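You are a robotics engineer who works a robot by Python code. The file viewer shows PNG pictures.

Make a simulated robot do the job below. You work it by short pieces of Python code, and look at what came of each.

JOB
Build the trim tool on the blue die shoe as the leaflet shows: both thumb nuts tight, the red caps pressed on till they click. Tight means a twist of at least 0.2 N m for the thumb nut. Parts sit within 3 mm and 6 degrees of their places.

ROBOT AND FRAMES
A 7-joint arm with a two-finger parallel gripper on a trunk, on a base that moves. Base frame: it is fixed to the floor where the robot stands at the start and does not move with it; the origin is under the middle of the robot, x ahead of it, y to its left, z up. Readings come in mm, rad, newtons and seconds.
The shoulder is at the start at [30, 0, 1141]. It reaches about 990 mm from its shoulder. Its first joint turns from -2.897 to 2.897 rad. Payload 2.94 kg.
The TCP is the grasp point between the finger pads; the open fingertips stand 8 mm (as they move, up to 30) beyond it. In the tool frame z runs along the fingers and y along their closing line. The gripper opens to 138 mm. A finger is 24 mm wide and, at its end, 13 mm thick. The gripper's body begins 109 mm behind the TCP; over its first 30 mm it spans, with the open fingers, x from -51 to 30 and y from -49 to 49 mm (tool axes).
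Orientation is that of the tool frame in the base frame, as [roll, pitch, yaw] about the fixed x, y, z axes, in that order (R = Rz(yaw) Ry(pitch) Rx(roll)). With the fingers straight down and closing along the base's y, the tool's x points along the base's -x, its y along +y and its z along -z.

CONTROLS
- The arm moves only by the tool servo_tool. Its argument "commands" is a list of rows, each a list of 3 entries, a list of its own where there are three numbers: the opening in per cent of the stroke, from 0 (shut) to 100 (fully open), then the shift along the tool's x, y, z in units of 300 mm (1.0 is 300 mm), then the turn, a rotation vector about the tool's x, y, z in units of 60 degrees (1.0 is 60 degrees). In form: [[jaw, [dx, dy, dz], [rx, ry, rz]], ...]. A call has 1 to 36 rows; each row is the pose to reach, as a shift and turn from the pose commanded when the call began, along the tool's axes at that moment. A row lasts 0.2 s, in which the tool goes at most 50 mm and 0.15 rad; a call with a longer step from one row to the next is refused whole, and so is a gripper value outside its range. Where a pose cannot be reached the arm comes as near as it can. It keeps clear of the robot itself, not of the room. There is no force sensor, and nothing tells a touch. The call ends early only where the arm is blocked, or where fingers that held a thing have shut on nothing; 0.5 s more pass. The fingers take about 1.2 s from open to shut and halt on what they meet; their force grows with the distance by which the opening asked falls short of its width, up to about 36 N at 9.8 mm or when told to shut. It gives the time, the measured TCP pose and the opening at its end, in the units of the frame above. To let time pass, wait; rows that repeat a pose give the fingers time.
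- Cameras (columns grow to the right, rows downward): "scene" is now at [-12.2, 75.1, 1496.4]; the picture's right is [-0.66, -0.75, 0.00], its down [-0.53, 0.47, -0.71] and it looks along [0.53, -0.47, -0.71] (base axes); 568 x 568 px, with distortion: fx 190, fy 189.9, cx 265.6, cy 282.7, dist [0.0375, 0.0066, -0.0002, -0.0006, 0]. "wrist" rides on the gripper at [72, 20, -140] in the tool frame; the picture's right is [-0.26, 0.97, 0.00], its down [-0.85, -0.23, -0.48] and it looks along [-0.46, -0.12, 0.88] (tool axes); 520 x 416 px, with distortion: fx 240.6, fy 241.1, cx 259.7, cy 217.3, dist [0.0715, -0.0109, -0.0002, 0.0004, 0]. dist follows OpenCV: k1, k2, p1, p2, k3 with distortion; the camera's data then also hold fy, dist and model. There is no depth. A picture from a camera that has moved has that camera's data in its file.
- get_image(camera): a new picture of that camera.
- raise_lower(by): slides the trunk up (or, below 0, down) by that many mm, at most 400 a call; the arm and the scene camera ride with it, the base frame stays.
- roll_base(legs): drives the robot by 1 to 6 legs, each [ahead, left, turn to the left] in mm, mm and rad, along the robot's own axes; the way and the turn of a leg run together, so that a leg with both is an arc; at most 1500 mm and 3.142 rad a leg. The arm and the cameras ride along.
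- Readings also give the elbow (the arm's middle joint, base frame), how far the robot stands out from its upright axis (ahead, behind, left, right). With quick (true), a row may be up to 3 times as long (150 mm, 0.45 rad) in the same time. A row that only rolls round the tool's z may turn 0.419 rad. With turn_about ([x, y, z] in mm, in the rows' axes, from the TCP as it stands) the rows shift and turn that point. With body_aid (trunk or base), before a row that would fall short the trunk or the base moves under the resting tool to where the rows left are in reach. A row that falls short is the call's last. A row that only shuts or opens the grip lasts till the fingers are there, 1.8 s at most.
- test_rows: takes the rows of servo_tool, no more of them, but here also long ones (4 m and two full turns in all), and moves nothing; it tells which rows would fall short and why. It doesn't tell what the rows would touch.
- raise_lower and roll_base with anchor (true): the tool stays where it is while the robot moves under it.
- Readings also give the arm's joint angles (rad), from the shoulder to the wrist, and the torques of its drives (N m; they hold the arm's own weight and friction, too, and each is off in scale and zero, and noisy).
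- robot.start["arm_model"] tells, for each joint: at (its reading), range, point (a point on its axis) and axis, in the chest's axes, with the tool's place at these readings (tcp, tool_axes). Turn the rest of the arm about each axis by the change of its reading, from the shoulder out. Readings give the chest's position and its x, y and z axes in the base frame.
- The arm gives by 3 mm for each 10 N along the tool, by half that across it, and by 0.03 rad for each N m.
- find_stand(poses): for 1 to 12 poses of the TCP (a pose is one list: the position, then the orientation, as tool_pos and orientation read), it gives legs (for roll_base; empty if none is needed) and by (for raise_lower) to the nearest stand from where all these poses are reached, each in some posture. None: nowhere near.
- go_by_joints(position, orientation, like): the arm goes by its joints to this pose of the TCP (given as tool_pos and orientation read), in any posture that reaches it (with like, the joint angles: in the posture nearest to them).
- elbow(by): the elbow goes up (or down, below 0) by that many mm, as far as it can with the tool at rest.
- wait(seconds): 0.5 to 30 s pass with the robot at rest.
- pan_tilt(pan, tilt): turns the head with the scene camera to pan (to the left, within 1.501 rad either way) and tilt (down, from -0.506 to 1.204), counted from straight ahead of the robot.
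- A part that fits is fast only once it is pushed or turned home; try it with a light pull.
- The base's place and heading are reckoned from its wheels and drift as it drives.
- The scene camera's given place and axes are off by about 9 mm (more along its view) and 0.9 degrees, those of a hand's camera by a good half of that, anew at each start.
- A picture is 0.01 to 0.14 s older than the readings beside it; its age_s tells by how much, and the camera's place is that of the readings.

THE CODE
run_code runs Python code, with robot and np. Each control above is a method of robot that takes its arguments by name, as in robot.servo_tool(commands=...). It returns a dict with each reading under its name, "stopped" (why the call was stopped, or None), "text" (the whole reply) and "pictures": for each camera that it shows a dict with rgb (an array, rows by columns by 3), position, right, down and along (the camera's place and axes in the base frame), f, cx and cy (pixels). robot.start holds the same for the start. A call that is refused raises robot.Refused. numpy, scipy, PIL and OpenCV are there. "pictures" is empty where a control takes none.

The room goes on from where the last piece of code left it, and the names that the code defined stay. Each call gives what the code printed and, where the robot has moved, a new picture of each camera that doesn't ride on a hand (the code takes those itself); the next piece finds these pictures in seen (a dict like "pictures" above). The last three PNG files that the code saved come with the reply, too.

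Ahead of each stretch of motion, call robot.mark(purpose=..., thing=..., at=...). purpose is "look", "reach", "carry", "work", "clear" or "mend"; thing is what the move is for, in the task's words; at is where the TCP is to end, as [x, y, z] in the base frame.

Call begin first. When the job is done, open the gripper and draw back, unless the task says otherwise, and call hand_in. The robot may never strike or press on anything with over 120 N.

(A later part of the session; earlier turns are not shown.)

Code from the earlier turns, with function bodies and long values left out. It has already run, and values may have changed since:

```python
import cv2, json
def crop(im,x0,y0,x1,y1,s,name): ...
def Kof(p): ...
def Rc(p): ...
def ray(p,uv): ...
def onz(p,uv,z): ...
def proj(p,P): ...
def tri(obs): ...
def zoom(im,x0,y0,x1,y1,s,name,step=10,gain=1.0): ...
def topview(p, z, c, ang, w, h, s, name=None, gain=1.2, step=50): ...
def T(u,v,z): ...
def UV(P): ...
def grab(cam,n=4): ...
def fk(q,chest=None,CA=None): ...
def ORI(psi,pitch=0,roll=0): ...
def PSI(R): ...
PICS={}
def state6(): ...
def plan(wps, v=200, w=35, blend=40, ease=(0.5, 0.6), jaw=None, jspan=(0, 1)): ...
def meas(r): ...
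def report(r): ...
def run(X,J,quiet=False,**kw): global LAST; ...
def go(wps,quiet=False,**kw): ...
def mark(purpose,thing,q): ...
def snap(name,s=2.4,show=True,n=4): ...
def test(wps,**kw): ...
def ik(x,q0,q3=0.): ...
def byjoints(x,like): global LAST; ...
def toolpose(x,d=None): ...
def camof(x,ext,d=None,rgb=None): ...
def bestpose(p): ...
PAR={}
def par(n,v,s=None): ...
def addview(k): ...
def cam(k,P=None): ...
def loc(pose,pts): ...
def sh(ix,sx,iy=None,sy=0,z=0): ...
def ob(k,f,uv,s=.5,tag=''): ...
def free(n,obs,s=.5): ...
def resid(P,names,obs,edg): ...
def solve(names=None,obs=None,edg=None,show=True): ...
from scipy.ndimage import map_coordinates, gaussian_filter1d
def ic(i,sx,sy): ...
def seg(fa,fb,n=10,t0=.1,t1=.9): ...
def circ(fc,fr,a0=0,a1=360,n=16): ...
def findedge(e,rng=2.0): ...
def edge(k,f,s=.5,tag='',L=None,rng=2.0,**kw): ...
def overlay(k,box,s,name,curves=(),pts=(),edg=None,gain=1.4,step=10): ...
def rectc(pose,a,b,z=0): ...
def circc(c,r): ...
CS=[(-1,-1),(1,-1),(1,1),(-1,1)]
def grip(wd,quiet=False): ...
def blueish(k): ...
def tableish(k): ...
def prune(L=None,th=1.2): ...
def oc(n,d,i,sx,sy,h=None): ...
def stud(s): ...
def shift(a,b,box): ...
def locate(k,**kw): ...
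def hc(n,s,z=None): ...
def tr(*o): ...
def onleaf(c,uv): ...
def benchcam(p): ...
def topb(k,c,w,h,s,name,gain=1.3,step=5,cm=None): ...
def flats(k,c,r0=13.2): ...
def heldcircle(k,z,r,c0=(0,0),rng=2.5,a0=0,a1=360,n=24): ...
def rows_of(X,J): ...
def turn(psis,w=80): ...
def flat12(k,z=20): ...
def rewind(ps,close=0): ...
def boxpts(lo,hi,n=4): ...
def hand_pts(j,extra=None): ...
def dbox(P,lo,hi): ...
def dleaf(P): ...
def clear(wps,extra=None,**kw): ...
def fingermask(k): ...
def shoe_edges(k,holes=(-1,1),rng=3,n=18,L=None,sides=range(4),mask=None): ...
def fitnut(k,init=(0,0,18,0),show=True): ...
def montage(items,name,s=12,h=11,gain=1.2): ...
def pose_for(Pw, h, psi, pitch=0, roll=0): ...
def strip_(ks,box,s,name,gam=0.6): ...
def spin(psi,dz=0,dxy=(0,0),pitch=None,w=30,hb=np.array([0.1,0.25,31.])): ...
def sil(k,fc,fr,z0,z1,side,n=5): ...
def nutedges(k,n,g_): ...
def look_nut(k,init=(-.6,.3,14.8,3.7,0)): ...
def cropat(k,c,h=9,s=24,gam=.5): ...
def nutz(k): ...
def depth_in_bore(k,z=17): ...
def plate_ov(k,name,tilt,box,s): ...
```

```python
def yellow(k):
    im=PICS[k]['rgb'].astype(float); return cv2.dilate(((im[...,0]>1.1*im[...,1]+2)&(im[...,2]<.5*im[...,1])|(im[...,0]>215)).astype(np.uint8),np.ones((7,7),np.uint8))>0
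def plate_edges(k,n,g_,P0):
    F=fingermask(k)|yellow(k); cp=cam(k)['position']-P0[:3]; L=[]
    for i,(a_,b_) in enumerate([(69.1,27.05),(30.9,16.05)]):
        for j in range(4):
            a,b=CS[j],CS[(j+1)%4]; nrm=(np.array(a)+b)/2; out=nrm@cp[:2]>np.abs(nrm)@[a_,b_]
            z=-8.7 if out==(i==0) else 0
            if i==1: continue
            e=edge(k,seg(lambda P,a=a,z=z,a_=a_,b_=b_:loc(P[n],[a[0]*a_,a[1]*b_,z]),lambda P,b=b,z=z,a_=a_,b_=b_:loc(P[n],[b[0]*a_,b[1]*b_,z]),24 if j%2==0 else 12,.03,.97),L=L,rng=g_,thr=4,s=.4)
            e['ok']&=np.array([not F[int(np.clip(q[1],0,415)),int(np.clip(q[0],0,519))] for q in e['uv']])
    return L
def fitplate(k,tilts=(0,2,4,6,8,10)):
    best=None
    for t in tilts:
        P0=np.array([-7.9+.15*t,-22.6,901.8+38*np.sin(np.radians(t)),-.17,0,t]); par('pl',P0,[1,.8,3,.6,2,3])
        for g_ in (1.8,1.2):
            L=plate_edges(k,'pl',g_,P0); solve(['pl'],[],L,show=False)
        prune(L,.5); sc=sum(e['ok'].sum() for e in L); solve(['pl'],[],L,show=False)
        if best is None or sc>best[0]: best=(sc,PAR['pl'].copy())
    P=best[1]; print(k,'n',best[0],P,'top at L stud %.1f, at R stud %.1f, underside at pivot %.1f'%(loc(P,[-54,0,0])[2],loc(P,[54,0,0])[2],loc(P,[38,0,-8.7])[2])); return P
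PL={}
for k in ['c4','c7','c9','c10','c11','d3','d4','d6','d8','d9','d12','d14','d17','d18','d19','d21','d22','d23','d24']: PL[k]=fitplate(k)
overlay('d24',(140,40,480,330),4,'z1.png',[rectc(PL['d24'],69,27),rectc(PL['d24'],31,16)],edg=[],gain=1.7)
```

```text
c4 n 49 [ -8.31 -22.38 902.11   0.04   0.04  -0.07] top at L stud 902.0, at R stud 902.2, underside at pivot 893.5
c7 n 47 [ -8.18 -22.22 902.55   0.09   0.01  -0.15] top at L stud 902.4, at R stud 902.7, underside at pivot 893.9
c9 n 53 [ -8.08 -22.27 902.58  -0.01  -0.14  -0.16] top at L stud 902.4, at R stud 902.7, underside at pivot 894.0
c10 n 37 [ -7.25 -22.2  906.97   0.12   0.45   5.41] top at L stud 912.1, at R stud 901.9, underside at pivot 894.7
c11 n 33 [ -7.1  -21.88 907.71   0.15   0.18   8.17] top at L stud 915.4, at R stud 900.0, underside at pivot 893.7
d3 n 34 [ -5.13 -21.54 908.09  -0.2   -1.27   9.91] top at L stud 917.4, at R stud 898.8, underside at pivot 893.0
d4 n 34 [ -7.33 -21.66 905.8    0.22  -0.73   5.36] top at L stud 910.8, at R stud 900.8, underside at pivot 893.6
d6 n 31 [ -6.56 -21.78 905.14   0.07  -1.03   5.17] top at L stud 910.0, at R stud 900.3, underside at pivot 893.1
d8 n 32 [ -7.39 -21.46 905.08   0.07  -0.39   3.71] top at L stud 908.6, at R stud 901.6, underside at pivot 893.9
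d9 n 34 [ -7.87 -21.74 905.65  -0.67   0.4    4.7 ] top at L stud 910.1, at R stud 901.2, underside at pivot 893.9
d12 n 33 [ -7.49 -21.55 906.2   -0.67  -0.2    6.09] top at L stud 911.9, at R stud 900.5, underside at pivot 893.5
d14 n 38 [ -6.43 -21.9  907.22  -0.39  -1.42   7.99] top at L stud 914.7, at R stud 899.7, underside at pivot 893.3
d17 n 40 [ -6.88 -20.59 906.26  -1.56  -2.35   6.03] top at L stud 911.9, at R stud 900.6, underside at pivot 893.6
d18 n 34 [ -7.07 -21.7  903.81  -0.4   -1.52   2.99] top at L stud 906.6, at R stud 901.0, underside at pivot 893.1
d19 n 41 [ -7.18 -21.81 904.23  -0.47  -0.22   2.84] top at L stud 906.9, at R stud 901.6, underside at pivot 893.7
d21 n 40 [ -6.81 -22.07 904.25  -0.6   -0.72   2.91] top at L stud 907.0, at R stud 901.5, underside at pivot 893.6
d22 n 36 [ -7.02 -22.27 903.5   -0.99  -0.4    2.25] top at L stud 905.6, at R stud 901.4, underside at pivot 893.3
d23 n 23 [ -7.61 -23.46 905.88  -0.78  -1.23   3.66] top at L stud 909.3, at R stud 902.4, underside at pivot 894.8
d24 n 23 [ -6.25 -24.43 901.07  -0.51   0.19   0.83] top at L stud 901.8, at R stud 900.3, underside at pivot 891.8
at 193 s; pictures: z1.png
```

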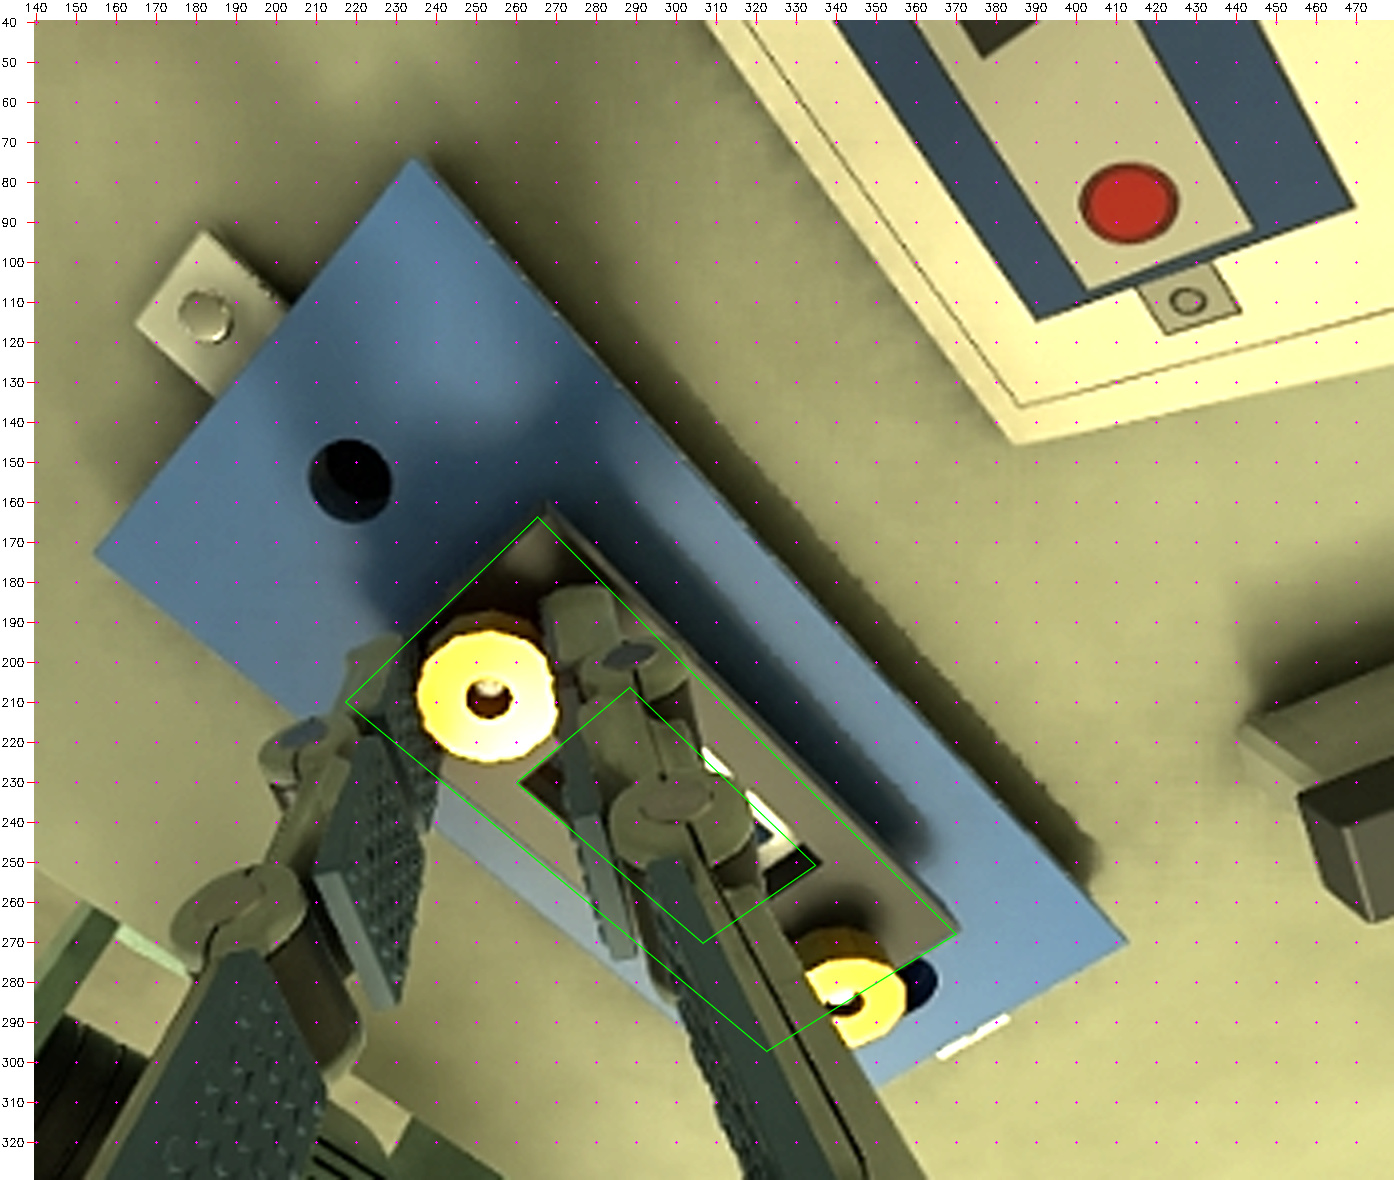

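```python
rewind(387.4); snap('tmpv',show=False); flat12('tmpv',16.5); print(depth_in_bore('tmpv')); PICS['d25']=PICS['tmpv']; locate('d25',holes=(-1,)); PL['d25']=fitplate('d25',(0,1,2,3))
for ps in (305,225,140,57):
    turn([ps],w=45); snap('tmpv',show=False); flat12('tmpv',16.5)
nutz('d26'); print(depth_in_bore('d26'))
```

```text
free tau7 0.04 lag 0.23425461093047062
jaw 24.6 tau7 0.2
  centre [-0.32  0.02 12.77] amp 0.18 flat in hand 0.3 flat in world 27.1
(-1.0, 7.91)
d25 n 44 tool [-61.97 -22.55 937.13] [27.32 -0.16  0.14] d [-1.14  0.07  0.54 -0.   -0.02 -0.05] true-cmd [-0.32  0.19  0.13]
d25 n 41 [ -6.44 -22.19 903.75  -0.78  -1.1    2.04] top at L stud 905.7, at R stud 901.8, underside at pivot 893.7
psi 305 lag 0.19 z 937.1 tau7 0.15 jaw 25.1 q7 -1.407 None
  centre [-1.14 -0.33 12.83] amp 0.14 flat in hand 2.7 flat in world 2.5
psi 225 lag 0.37 z 937.7 tau7 0.24 jaw 25.1 q7 -0.112 None
  centre [-1.9  -0.27 12.47] amp 0.14 flat in hand -1.3 flat in world 16.7
psi 140 lag 0.22 z 937.0 tau7 0.19 jaw 25.4 q7 1.271 None
  centre [ 0.09 -0.03 12.71] amp 0.15 flat in hand -14.6 flat in world 4.8
psi 57 lag 0.60 z 936.6 tau7 0.35 jaw 25.2 q7 2.618 None
  centre [-0.07  0.07 12.77] amp 0.16 flat in hand -5.0 flat in world 2.6
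d26 n 41 tool [-61.81 -22.74 937.41] [57.63  0.1  -0.15] d [-0.38  0.08  0.6   0.   -0.03  0.03] true-cmd [-0.16 -0.    0.41]
  nut top on stud axis [-61.79 -22.49 921.25]
  centre [-0.3  -0.01 12.81] amp 0.17 flat in hand -4.9 flat in world 2.5
(-1.1, 8.07)
at 208 s; pictures: scene, z1.png
```

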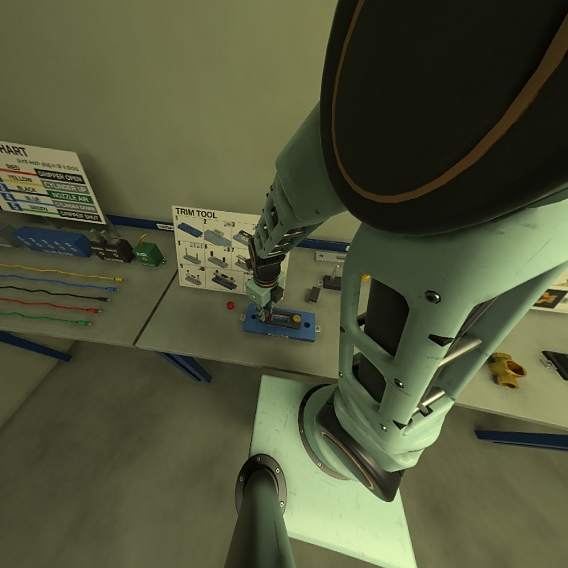

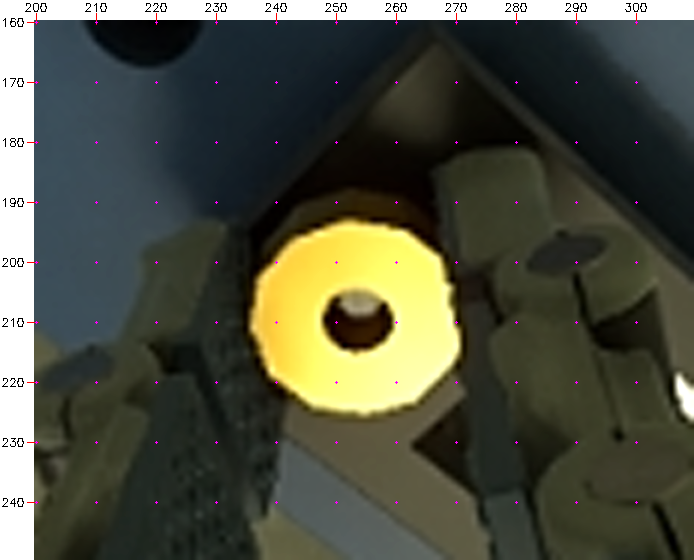

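```python
x=state6(); mark('mend','thumb nut',(x[0],x[1],938))
for ps in (140,270,400):
    turn([ps],w=55); snap('tmpv',show=False); flat12('tmpv',16.5); print(LAST['chest axes'][2])
nutz('d27'); print(depth_in_bore('d27'))
```

```text
psi 140 lag -0.52 z 936.7 tau7 -0.02 jaw 25.5 q7 1.299 None
  centre [ 0.39 -0.08 12.68] amp 0.16 flat in hand 6.8 flat in world 12.7
[0.0004, 0.0001, 1.0]
psi 270 lag -0.22 z 937.0 tau7 -0.09 jaw 25.5 q7 -0.822 None
  centre [-1.31 -0.03 12.71] amp 0.17 flat in hand 13.8 flat in world 15.9
[0.0, 0.0001, 1.0]
psi 400 lag 0.18 z 937.2 tau7 0.1 jaw 25.1 q7 -2.873 None
  centre [ 0.12  0.04 12.82] amp 0.15 flat in hand -3.3 flat in world 13.5
[0.0, 0.0, 1.0]
d27 n 45 tool [-61.78 -22.97 937.05] [40.23 -0.05  0.05] d [ 0.18  0.13  0.79  0.02 -0.04  0.03] true-cmd [-0.13 -0.23  0.05]
  nut top on stud axis [-61.92 -22.57 921.  ]
  centre [-0.12 -0.04 12.86] amp 0.15 flat in hand -3.5 flat in world 13.7
(-0.9, 7.75)
at 218 s; pictures: scene, z1.png
```

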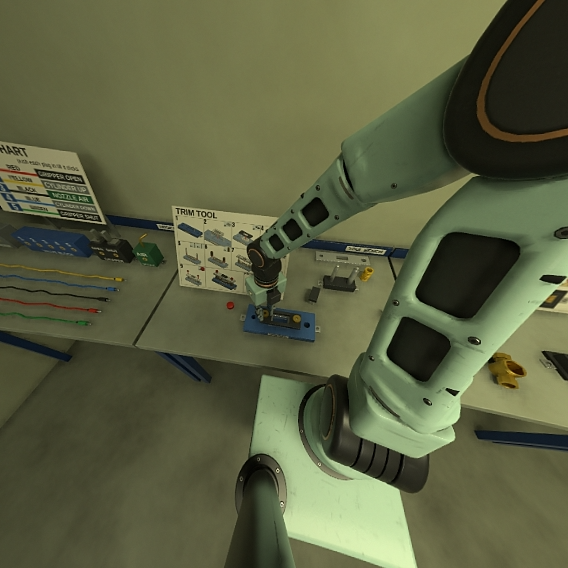

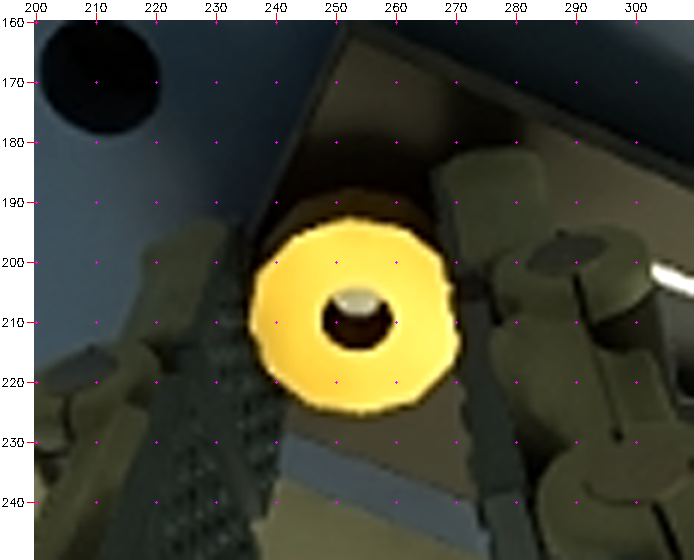

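```python
x=state6(); mark('mend','stripper plate',(x[0],x[1],932))
grip(31,quiet=True)
go([(x[0],x[1],926.5,403)],v=12); snap('d28',show=False); p,R=locate('d28',holes=(-1,)); PL['d28']=fitplate('d28',(0,1,2)); print(LAST['chest axes'][2]); PL['d27']=fitplate('d27',(0,1,2,3))
overlay('d28',(140,100,480,330),4,'z1.png',[rectc(PL['d28'],69,27),rectc(PL['d28'],31,16)],edg=[],gain=1.7)
```

```text
t 219.8 stopped None jaw 31.5 
 cmd  [-61.65 -22.74 926.5  403.     0.     0.  ] 
 meas [-63.74 -23.77 937.    42.42  -0.17   0.72] 
 fk   [-62.36 -24.9  935.82  42.51  -0.11   0.69] 
 q [0.204, 0.342, 0.89, 2.346, -0.44, 0.623, -2.866] tau [0.37, -4.36, 0.14, 0.44, -0.98, -0.47, -0.03] 
 chest [67.4, -360.2, 1140.7] elbow [ 129.57 -152.56 1474.9 ]
d28 n 45 tool [-63.2  -23.32 936.59] [42.45 -0.15  0.64] d [ 0.49  0.53  0.11  0.03 -0.03  0.02] true-cmd [-1.55 -0.58 10.09]
d28 n 30 [ -7.11 -22.46 903.91  -0.34  -0.27   2.5 ] top at L stud 906.3, at R stud 901.6, underside at pivot 893.6
[-0.0022, -0.0004, 1.0]
d27 n 35 [ -7.06 -22.61 903.5   -0.09  -0.95   2.01] top at L stud 905.4, at R stud 901.6, underside at pivot 893.5
at 220 s; pictures: scene, z1.png
```

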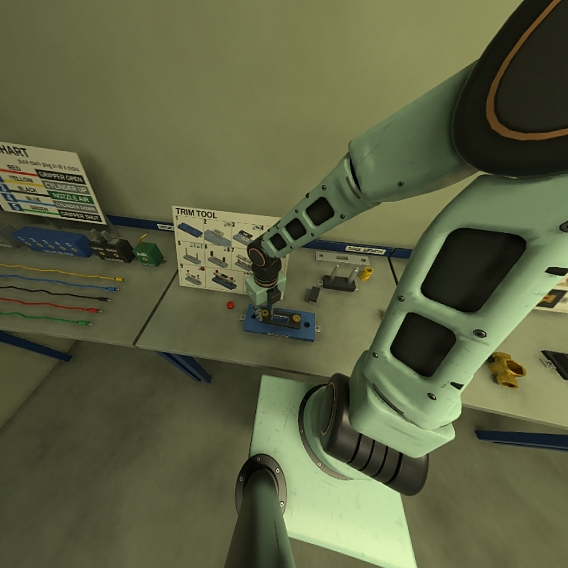

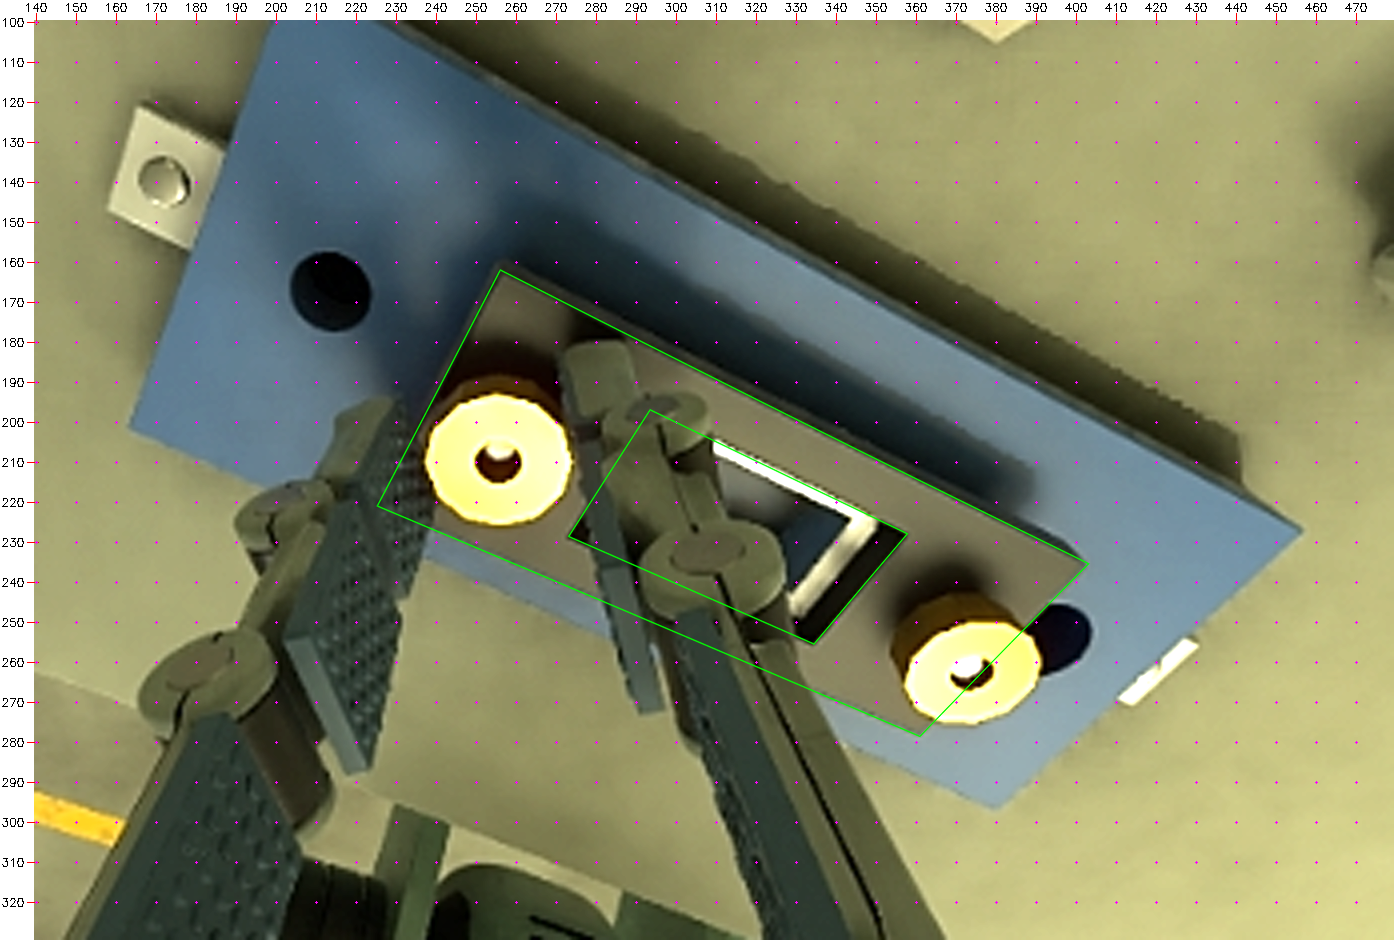

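```python
x=state6(); mark('mend','thumb nut',(x[0],x[1],937))
go([(x[0],x[1],939,403)],v=30,jaw=35,quiet=True)
go([(x[0],x[1],939,73.6)],w=115,ease=(.4,.4),quiet=True); snap('tmpv',show=False); flat12('tmpv',18)
go([(x[0],x[1],936.5,73.6)],v=15,quiet=True); grip(0,quiet=True)
go([(x[0],x[1],930,73.6)],v=15); snap('tmpv',show=False); flat12('tmpv',16)
for ps in (93,135):
    turn([ps],w=30); snap('tmpv',show=False); flat12('tmpv',16); print(LAST['chest axes'][2],LAST['joint torques'],meas(LAST))
```

```text
centre [ 0.36 -0.3  12.82] amp 0.15 flat in hand 0.6 flat in world 12.9
t 228.4 stopped None jaw 24.6 
 cmd  [-61.65 -22.74 930.    73.6    0.     0.  ] 
 meas [-61.56 -23.82 936.9   73.7   -0.11   0.09] 
 fk   [-61.68 -22.65 936.89  73.71  -0.09   0.1 ] 
 q [-0.738, 0.227, -0.143, 2.347, 0.063, 0.572, 2.396] tau [-1.23, -6.19, 1.46, -2.26, 0.33, -0.94, 0.13] 
 chest [69.2, -359.5, 1141.4] elbow [  53.42 -208.06 1485.6 ]
  centre [ 0.53  0.   12.73] amp 0.16 flat in hand -0.4 flat in world 14.1
psi 93 lag -1.14 z 936.8 tau7 -0.19 jaw 25.3 q7 2.087 None
  centre [ 0.19 -0.09 12.76] amp 0.21 flat in hand 2.3 flat in world 29.6
[-0.0013, -0.0005, 1.0] [-0.15, -6.45, 1.31, -2.45, -0.39, -0.66, -0.19] [-61.73 -23.55 936.8   91.86  -0.74  -0.15]
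psi 135 lag -0.80 z 936.9 tau7 -0.12 jaw 25.3 q7 1.424 None
  centre [ 0.73  0.03 12.67] amp 0.18 flat in hand 1.4 flat in world 12.8
[-0.0012, -0.0006, 1.0] [-0.13, -6.16, 1.62, -2.01, -0.1, 0.04, -0.12] [-59.79 -21.9  936.9  134.2    0.17  -0.84]
at 232 s; pictures: scene
```

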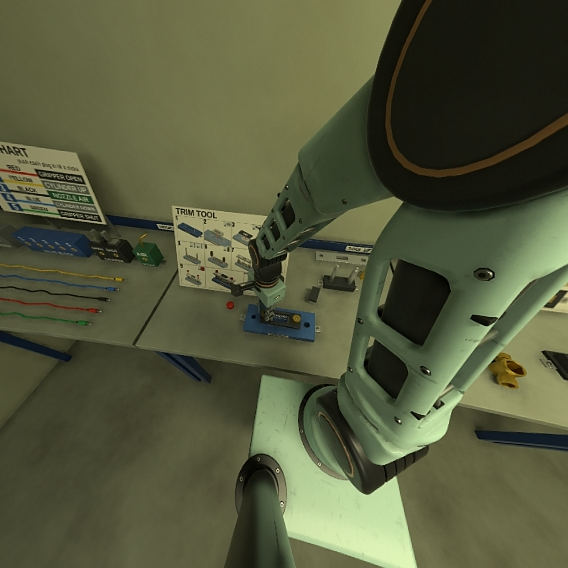

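```python
for ps in (262,398):
    turn([ps],w=45); snap('tmpv',show=False); flat12('tmpv',16); print(LAST['chest axes'][2],LAST['joint torques'],meas(LAST))
nutz('d29'); print(depth_in_bore('d29')); PL['d29']=fitplate('d29',(1,2,3,4))
```

```text
psi 262 lag -0.99 z 937.4 tau7 -0.21 jaw 25.3 q7 -0.623 None
  centre [ 2.16  0.1  12.68] amp 0.17 flat in hand 2.2 flat in world 18.8
[-0.0014, 0.0, 1.0] [1.76, -6.36, 0.05, 0.42, -1.37, 0.64, -0.21] [-63.47 -22.46 937.4  261.01   0.86  -0.26]
psi 398 lag -0.91 z 936.7 tau7 -0.15 jaw 25.3 q7 -2.637 None
  centre [-1.71 -0.03 12.76] amp 0.19 flat in hand 1.9 flat in world 5.2
[-0.0015, -0.0007, 1.0] [-0.79, -6.98, 1.38, 0.37, -0.5, 0.16, -0.15] [-62.1  -21.78 936.7   37.09  -0.34   0.55]
d29 n 45 tool [-62.72 -21.58 937.75] [37.08 -0.35  0.58] d [ 0.01 -0.1   0.61 -0.   -0.04 -0.04] true-cmd [-1.07  1.16  7.75]
  nut top on stud axis [-61.98 -22.58 922.4 ]
  centre [-2.07 -0.31 12.74] amp 0.20 flat in hand 2.0 flat in world 5.1
(-1.4, 8.55)
d29 n 31 [ -7.49 -21.64 906.43  -1.3   -0.83   4.82] top at L stud 911.0, at R stud 901.9, underside at pivot 894.6
at 239 s; pictures: scene, z1.png
```

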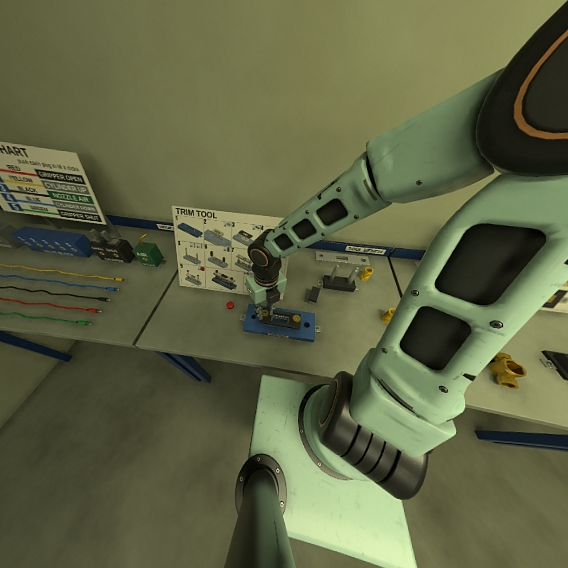

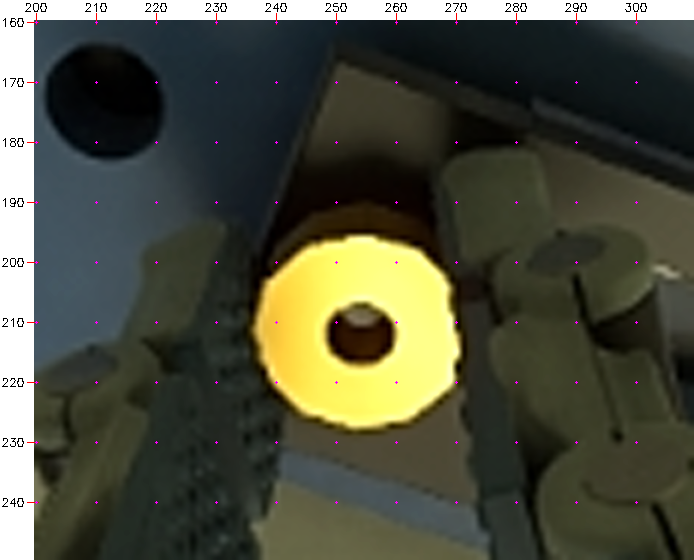

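```python
x=state6(); go([(x[0]-.5,x[1]+.7,940,397.3)],v=15); nutz('d30'); print(depth_in_bore('d30'),LAST['chest axes'][2])
```

```text
t 240.2 stopped None jaw 25.3 
 cmd  [-62.15 -22.04 940.   397.3    0.     0.  ] 
 meas [-62.12 -21.69 936.7   37.32  -0.23   0.49] 
 fk   [-61.27 -21.27 937.93  37.25  -0.16   0.53] 
 q [0.363, 0.41, 1.079, 2.349, -0.583, 0.672, -2.642] tau [1.58, -15.48, 3.03, -4.72, -0.15, 1.14, 0.05] 
 chest [70.9, -360.5, 1140.9] elbow [ 155.06 -136.31 1463.5 ]
d30 n 45 tool [-62.75 -21.43 937.93] [37.27 -0.19  0.53] d [-0.54  0.11  0.6   0.   -0.01 -0.01] true-cmd [-0.6   0.61 -2.07]
  nut top on stud axis [-61.93 -22.57 922.46]
  centre [-2.1  -0.33 12.75] amp 0.19 flat in hand 1.9 flat in world 5.5
(-1.5, 8.72) [0.0005, 0.0003, 1.0]
at 240 s; pictures: scene, z1.png
```

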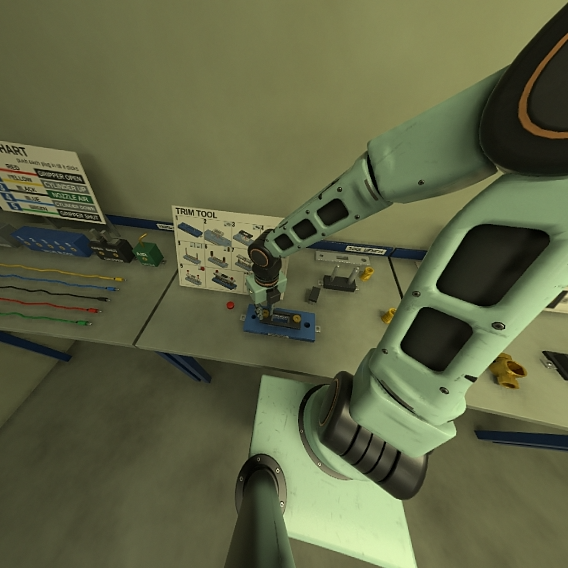

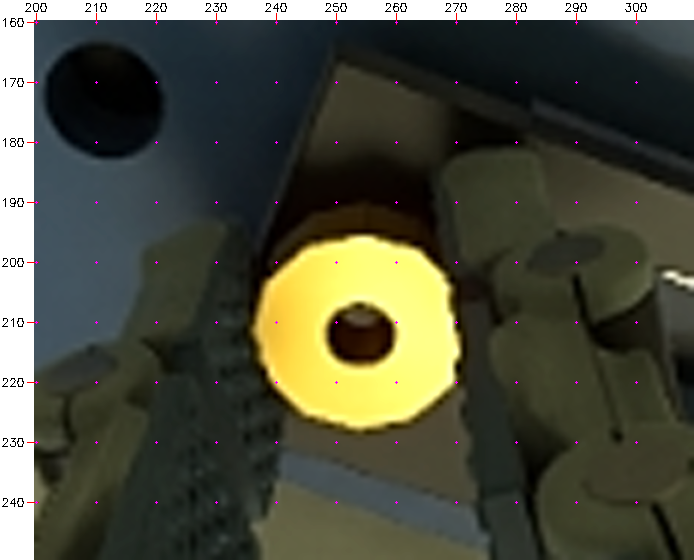

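```python
grip(35,quiet=True)
go([(-61.7,-22.6,940.3,390)],w=35,quiet=True,ease=(.1,.1)); go([(-61.7,-22.6,940.3,185.3)],w=115,ease=(.3,.4),quiet=True); grip(0,quiet=True); snap('tmpv',show=False); flat12('tmpv',18)
for ps in (250,320,390):
    turn([ps],w=45); snap('tmpv',show=False); flat12('tmpv',18); print(LAST['chest axes'][2],LAST['joint torques'],meas(LAST))
    if meas(LAST)[2]>941.8 and LAST['chest axes'][2][0]<-0.00025: break
nutz('d31')
```

```text
centre [-0.34  0.03 12.73] amp 0.17 flat in hand 0.8 flat in world 4.7
psi 250 lag -0.45 z 938.5 tau7 -0.14 jaw 25.4 q7 -0.424 None
  centre [-1.32 -0.15 12.76] amp 0.19 flat in hand 1.5 flat in world 8.1
[0.0, 0.0002, 1.0] [1.22, -16.05, 1.45, -5.87, -0.67, -0.15, -0.14] [-61.16 -22.57 938.5  249.55  -0.34  -0.21]
psi 320 lag -0.20 z 938.5 tau7 -0.03 jaw 25.4 q7 -1.501 None
  centre [-1.44 -0.31 12.81] amp 0.09 flat in hand 9.9 flat in world 9.9
[0.0004, 0.0002, 1.0] [0.82, -16.53, 2.31, -5.46, -0.11, 0.1, -0.03] [-61.29 -22.09 938.5  319.8   -0.11  -0.03]
psi 390 lag -0.25 z 939.0 tau7 -0.08 jaw 25.4 q7 -2.532 None
  centre [-1.78 -0.15 12.87] amp 0.18 flat in hand -12.6 flat in world 12.4
[0.0007, 0.0003, 1.0] [1.17, -14.89, 2.97, -4.57, -0.28, 1.05, -0.08] [-62.82 -22.18 939.    29.75  -0.34   0.21]
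d31 n 43 tool [-62.42 -21.95 939.28] [29.63 -0.39  0.19] d [-0.04 -0.06 -0.01 -0.01 -0.01 -0.1 ] true-cmd [-0.72  0.65 -1.02]
  nut top on stud axis [-61.87 -22.54 923.36]
  centre [-1.28  0.02 12.79] amp 0.17 flat in hand -12.7 flat in world 12.5
at 252 s; pictures: scene, z1.png
```

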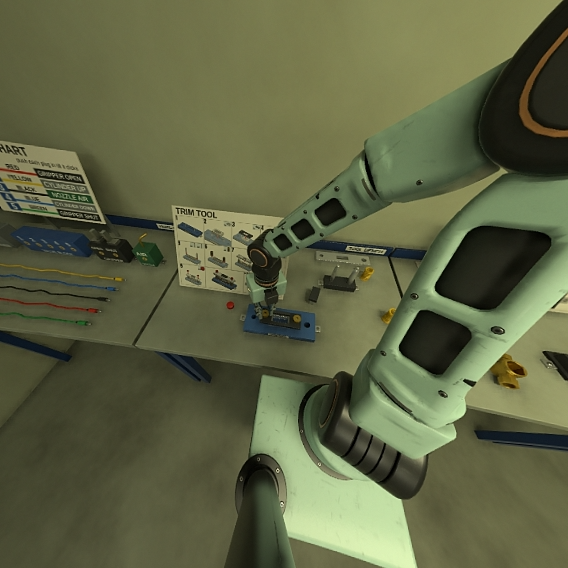

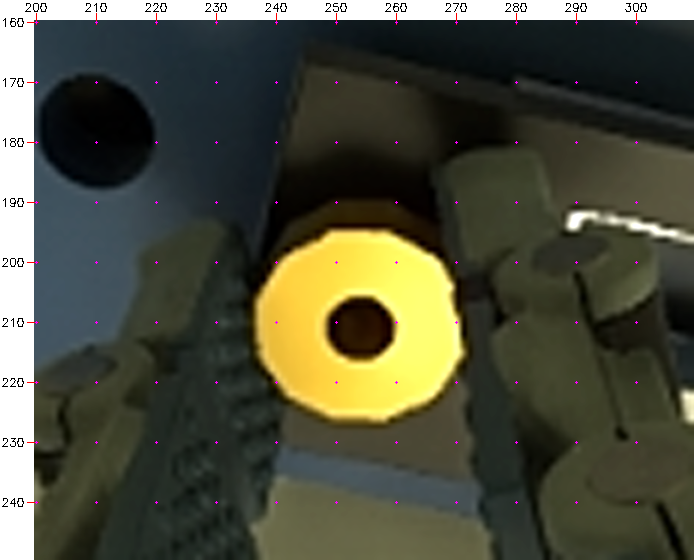

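```python
x=state6(); go([(x[0]-.3,x[1]+.3,942.5,389.8)],v=10); nutz('d32'); print(LAST['chest axes'][2])
```

```text
t 252.7 stopped None jaw 25.4 
 cmd  [-62.  -22.3 942.5 389.8   0.    0. ] 
 meas [-62.97 -22.01 939.    30.04   0.23   0.02] 
 fk   [-60.67 -21.08 938.81  29.93   0.12   0.15] 
 q [0.339, 0.391, 1.052, 2.346, -0.555, 0.672, -2.538] tau [0.66, -16.34, 2.76, -6.02, -0.37, 1.14, 0.08] 
 chest [71.1, -360.3, 1140.5] elbow [ 146.12 -138.88 1467.7 ]
d32 n 44 tool [-62.67 -21.51 939.14] [30.05  0.12  0.1 ] d [-0.96  0.1   0.06  0.02  0.03  0.04] true-cmd [-0.67  0.79 -3.36]
  nut top on stud axis [-61.93 -22.56 922.55]
  centre [-1.37 -0.01 12.73] amp 0.16 flat in hand -12.5 flat in world 12.5
[0.0008, 0.0006, 1.0]
at 253 s; pictures: scene, z1.png
```

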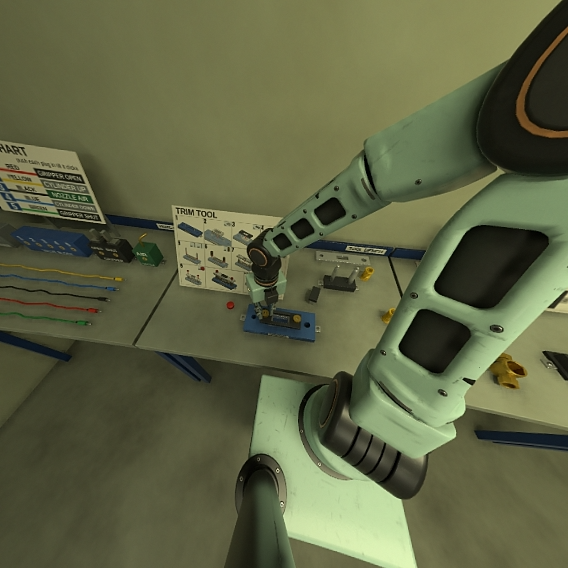

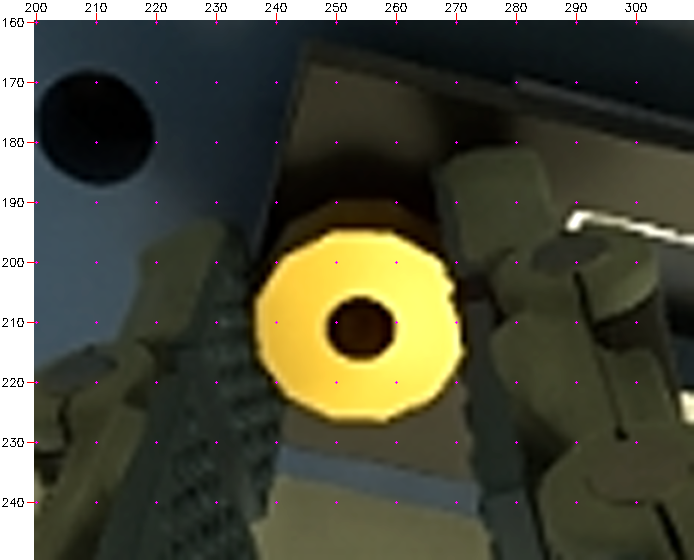

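```python
grip(35,quiet=True)
go([(*state6()[:3],72.5)],w=115,ease=(.4,.4),quiet=True)
go([(-61.65,-22.74,938.3,72.5)],v=20,quiet=True); grip(0,quiet=True)
go([(-61.65,-22.74,931.3,72.5)],v=20,quiet=True); snap('tmpv',show=False); flat12('tmpv',16); print(meas(LAST))
for ps in (230,398):
    turn([ps],w=45); snap('tmpv',show=False); flat12('tmpv',16); print(LAST['chest axes'][2],LAST['joint torques'],meas(LAST))
x=state6(); go([(x[0]-.4,x[1]+.6,941.5,397.5)],v=15); nutz('d33'); print(LAST['chest axes'][2])
```

```text
centre [ 0.76  0.02 12.69] amp 0.18 flat in hand -1.7 flat in world 14.4
[-60.92 -22.72 939.4   72.73  -0.17   0.21]
psi 230 lag -0.96 z 940.3 tau7 -0.08 jaw 24.7 q7 -0.059 None
  centre [ 0.44 -0.06 12.72] amp 0.16 flat in hand 0.4 flat in world 18.6
[-0.0012, -0.0007, 1.0] [-0.67, -4.51, 1.14, 0.2, -0.53, 0.08, -0.08] [-62.46 -21.57 940.3  229.04   0.46  -0.61]
psi 398 lag -0.57 z 938.7 tau7 -0.08 jaw 24.7 q7 -2.52 None
  centre [-0.65 -0.05 12.86] amp 0.18 flat in hand 1.0 flat in world 6.5
[-0.0017, -0.0006, 1.0] [-0.05, -8.16, 1.0, -0.66, -0.95, -0.06, -0.08] [-62.01 -22.9  938.7   37.43  -0.34   0.55]
t 270.9 stopped None jaw 24.7 
 cmd  [-62.05 -22.14 941.5  397.5    0.     0.  ] 
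 meas [-61.83 -21.61 941.1   37.55   0.11   0.09] 
 fk   [-63.14 -22.91 941.15  37.66   0.11   0.13] 
 q [0.452, 0.496, 1.213, 2.342, -0.71, 0.749, -2.524] tau [0.82, -13.03, 3.7, -4.5, 0.13, 0.19, 0.05] 
 chest [69.6, -359.0, 1141.1] elbow [ 178.63 -119.02 1456.2 ]
d33 n 44 tool [-62.35 -22.05 941.33] [37.58  0.13  0.04] d [ 0.16  0.23  0.59 -0.   -0.06 -0.  ] true-cmd [-0.3   0.09 -0.17]
  nut top on stud axis [-61.98 -22.58 925.44]
  centre [-1.12 -0.25 12.94] amp 0.17 flat in hand 0.7 flat in world 6.9
[0.0001, 0.0, 1.0]
at 271 s; pictures: scene, z1.png
```

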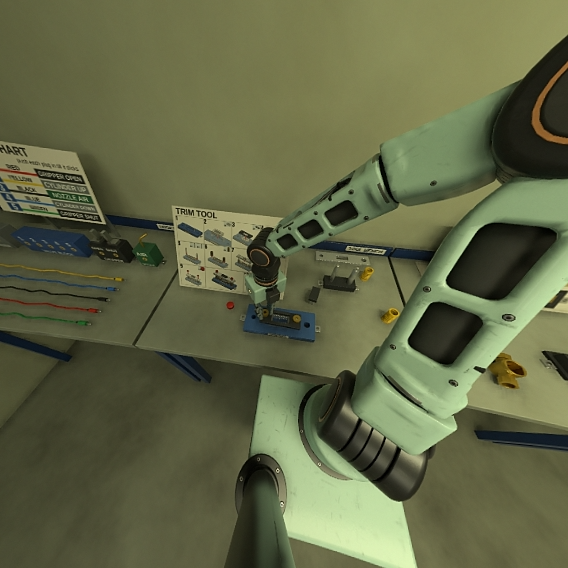

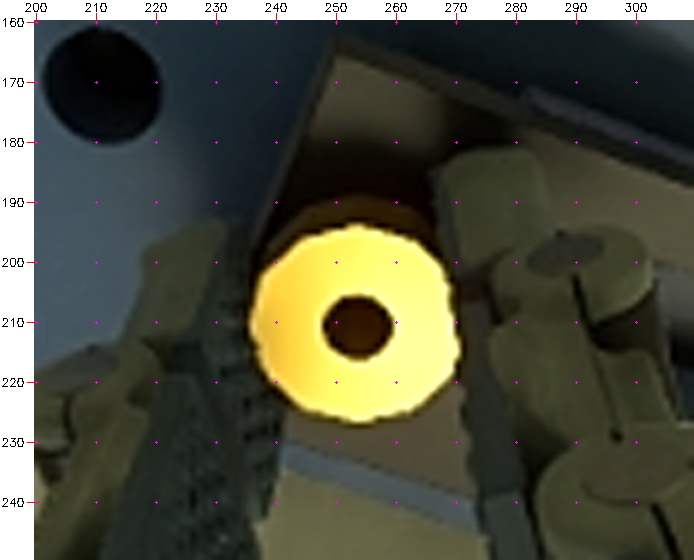

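```python
x=state6(); NP=(-85,-112)
wps=[(x[0],x[1],968,392),(NP[0],NP[1],965,320),(NP[0],NP[1],900,270),(NP[0],NP[1],890.6,270)]; bl=[10,35,3]
t=test(wps,blend=bl,v=80,w=40)
if 'every' in t['text']:
    mark('mend','thumb nut',wps[-1]); go(wps,blend=bl,v=80,w=40); snap('e1',show=False); zoom(PICS['e1']['rgb'],0,100,330,300,4,'z1.png',20,1.3)
    par('hh',[-.6,.3,15,0,0],[3,1,3,8,8])
    for g_ in (2,1): L2=nutedges('e1','hh',g_); solve(['hh'],[],L2,show=g_==1)
```

```text
20 every row is in reach 
t 275.2 stopped None jaw 24.7 
 cmd  [ -85.  -112.   890.6  270.     0.     0. ] 
 meas [ -83.7  -111.48  890.3   270.18   -0.17   -0.21] 
 fk   [ -85.56 -112.44  889.49  270.26   -0.1    -0.2 ] 
 q [-0.253, 0.332, 0.648, 2.525, -0.524, 0.401, -0.216] tau [0.12, -14.13, 1.89, -2.93, -0.02, 0.06, 0.1] 
 chest [69.6, -358.9, 1141.2] elbow [  69.18 -162.   1473.4 ]
rms 0.621
  hh [ 0.14  0.28 14.31 -0.15  0.82] +- [0.22 0.1  0.5  0.6  1.44]
at 275 s; pictures: scene, z1.png
```

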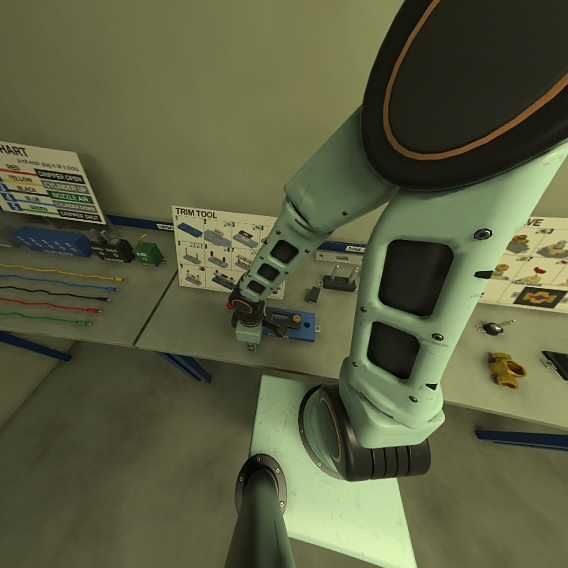

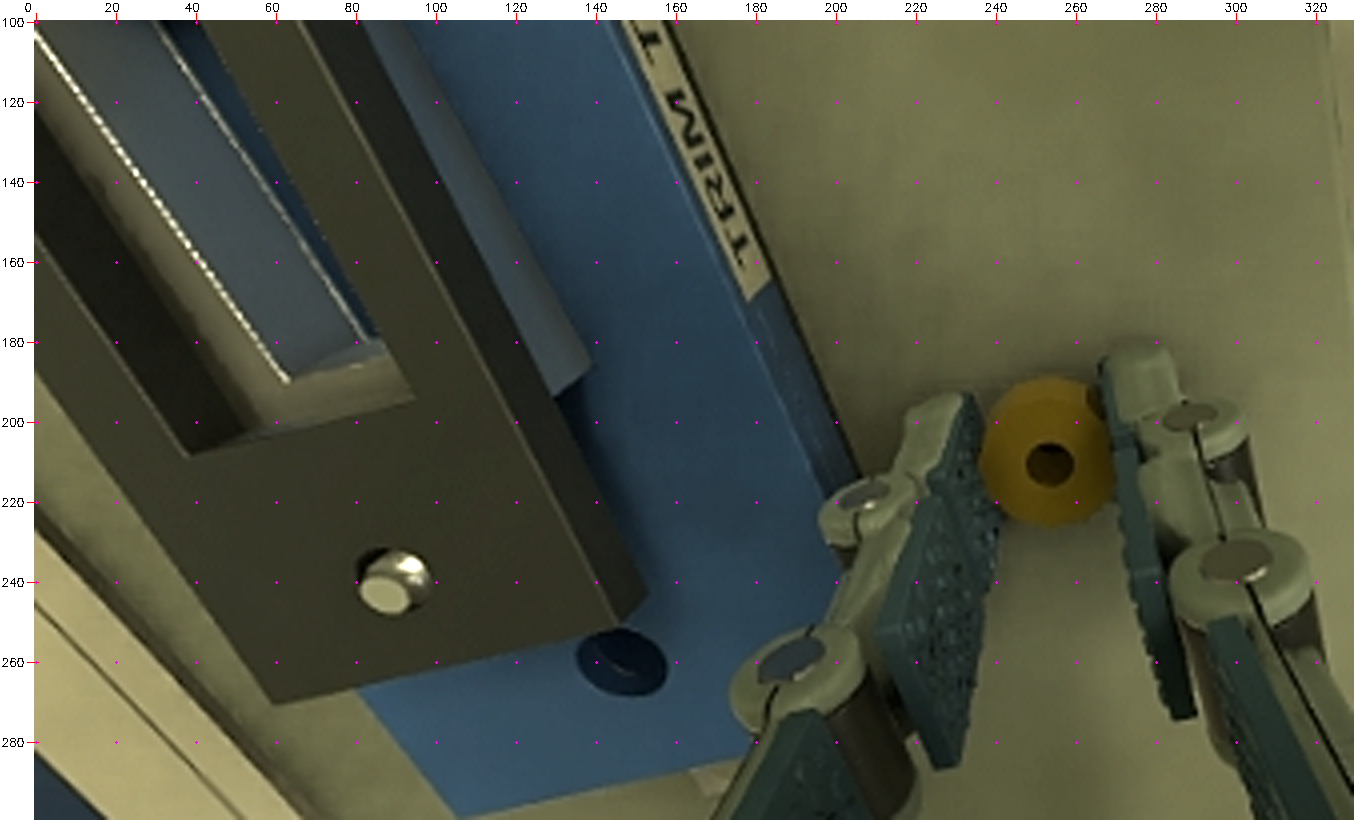

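```python
locate('e1',holes=()); PL['e1']=fitplate('e1',(3,4,5,6))
cR=(45.7,-23.0)
wps=[(NP[0],NP[1],962,262),(cR[0],cR[1],964,75),(cR[0],cR[1],936,60)]; bl=[10,8]
t=test(wps,blend=bl,v=90,w=40)
if 'every' in t['text']:
    grip(36,quiet=True); mark('mend','thumb nut',wps[-1]); go(wps,blend=bl,v=90,w=40); snap('e2',show=False); locate('e2',holes=()); flat12('e2',19.5); PL['e2']=fitplate('e2',(4,5,6,7,8))
    overlay('e2',(60,40,400,300),4,'z1.png',[rectc(PL['e2'],69,27),rectc(PL['e2'],31,16)],edg=[],gain=1.5)
```

```text
e1 n 7 tool [ -84.69 -111.42  889.98] [270.2   -0.15  -0.16] d [-0.11 -0.11 -0.03 -0.    0.    0.01] true-cmd [ 0.31  0.58 -0.62]
e1 n 32 [ -7.83 -23.   904.58  -0.15  -0.06   6.07] top at L stud 910.3, at R stud 898.9, underside at pivot 891.9
32 every row is in reach 
t 282.6 stopped None jaw 35.7 
 cmd  [ 45.7 -23.  936.   60.    0.    0. ] 
 meas [ 45.21 -23.12 936.    59.89   0.11   0.09] 
 fk   [ 44.68 -23.76 936.38  60.01   0.06   0.01] 
 q [0.176, 0.138, 0.489, 2.492, -0.129, 0.532, 2.51] tau [0.25, -11.47, 1.05, -4.08, 0.11, 0.0, 0.06] 
 chest [69.5, -358.9, 1140.6] elbow [ 123.61 -212.99 1494.  ]
e2 n 21 tool [ 45.24 -23.12 936.67] [59.91  0.12 -0.02] d [ 0.68  0.09  0.19  0.01 -0.06 -0.05] true-cmd [-0.46 -0.12  0.67]
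  centre [-0.43  0.67 12.73] amp 0.17 flat in hand -9.4 flat in world 9.3
e2 n 43 [ -7.25 -23.28 907.03   0.06  -0.78   4.88] top at L stud 911.6, at R stud 902.4, underside at pivot 895.1
at 283 s; pictures: scene, z1.png
```

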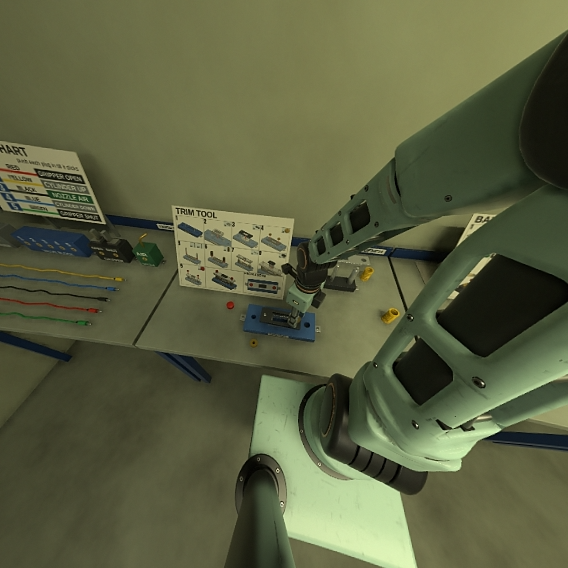

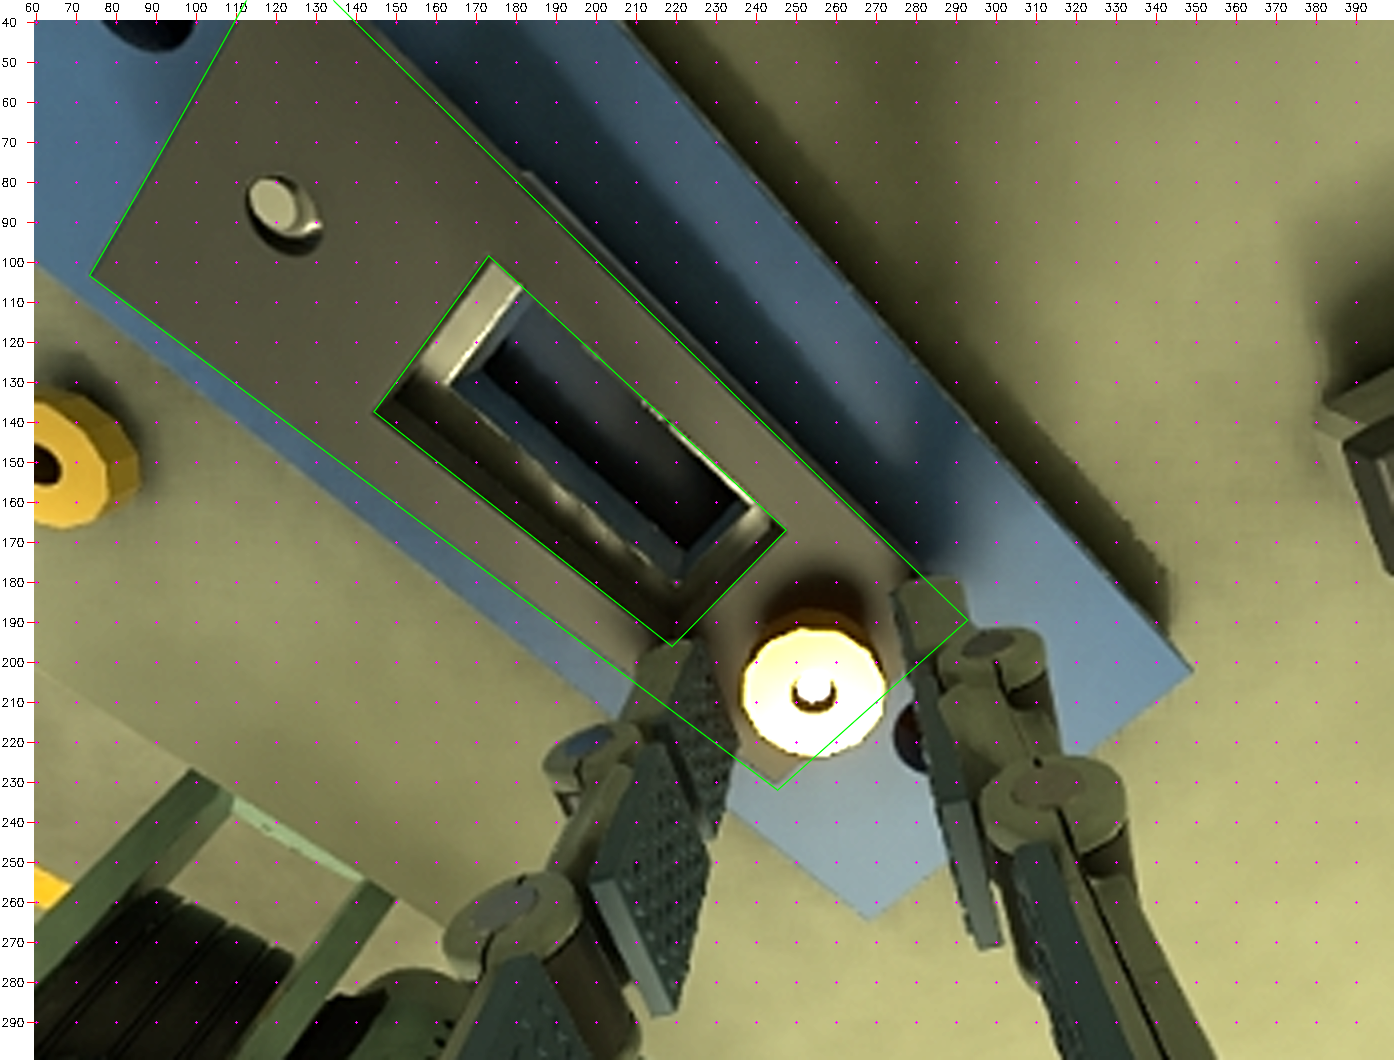

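```python
go([(46.3,-22.7,936,69.3)],w=30,quiet=True); grip(0,quiet=True)
for ps in (110,200):
    turn([ps],w=40); snap('tmpv',show=False); flat12('tmpv',19.5)
PICS['e3']=PICS['tmpv']; locate('e3',holes=()); PL['e3']=fitplate('e3',(0,1,2,3,4,5,6))
overlay('e3',(160,100,480,300),4,'z1.png',[rectc(PL['e3'],69,27),rectc(PL['e3'],31,16)],edg=[],gain=1.5)
```

```text
psi 110 lag -0.49 z 935.5 tau7 -0.16 jaw 25.8 q7 1.679 None
  centre [ 0.27  0.03 12.65] amp 0.12 flat in hand 8.8 flat in world 10.7
psi 200 lag 0.05 z 935.4 tau7 0.03 jaw 25.1 q7 0.211 None
  centre [ 0.51 -0.03 12.64] amp 0.21 flat in hand 1.4 flat in world 18.7
e3 n 30 tool [ 46.09 -22.35 936.35] [200.02   0.1    0.05] d [-0.21  0.22  0.1   0.    0.02 -0.03] true-cmd [-0.21  0.35  0.35]
e3 n 51 [ -7.67 -23.89 906.61  -0.26   0.39   5.49] top at L stud 911.8, at R stud 901.4, underside at pivot 894.3
at 289 s; pictures: scene, z1.png
```

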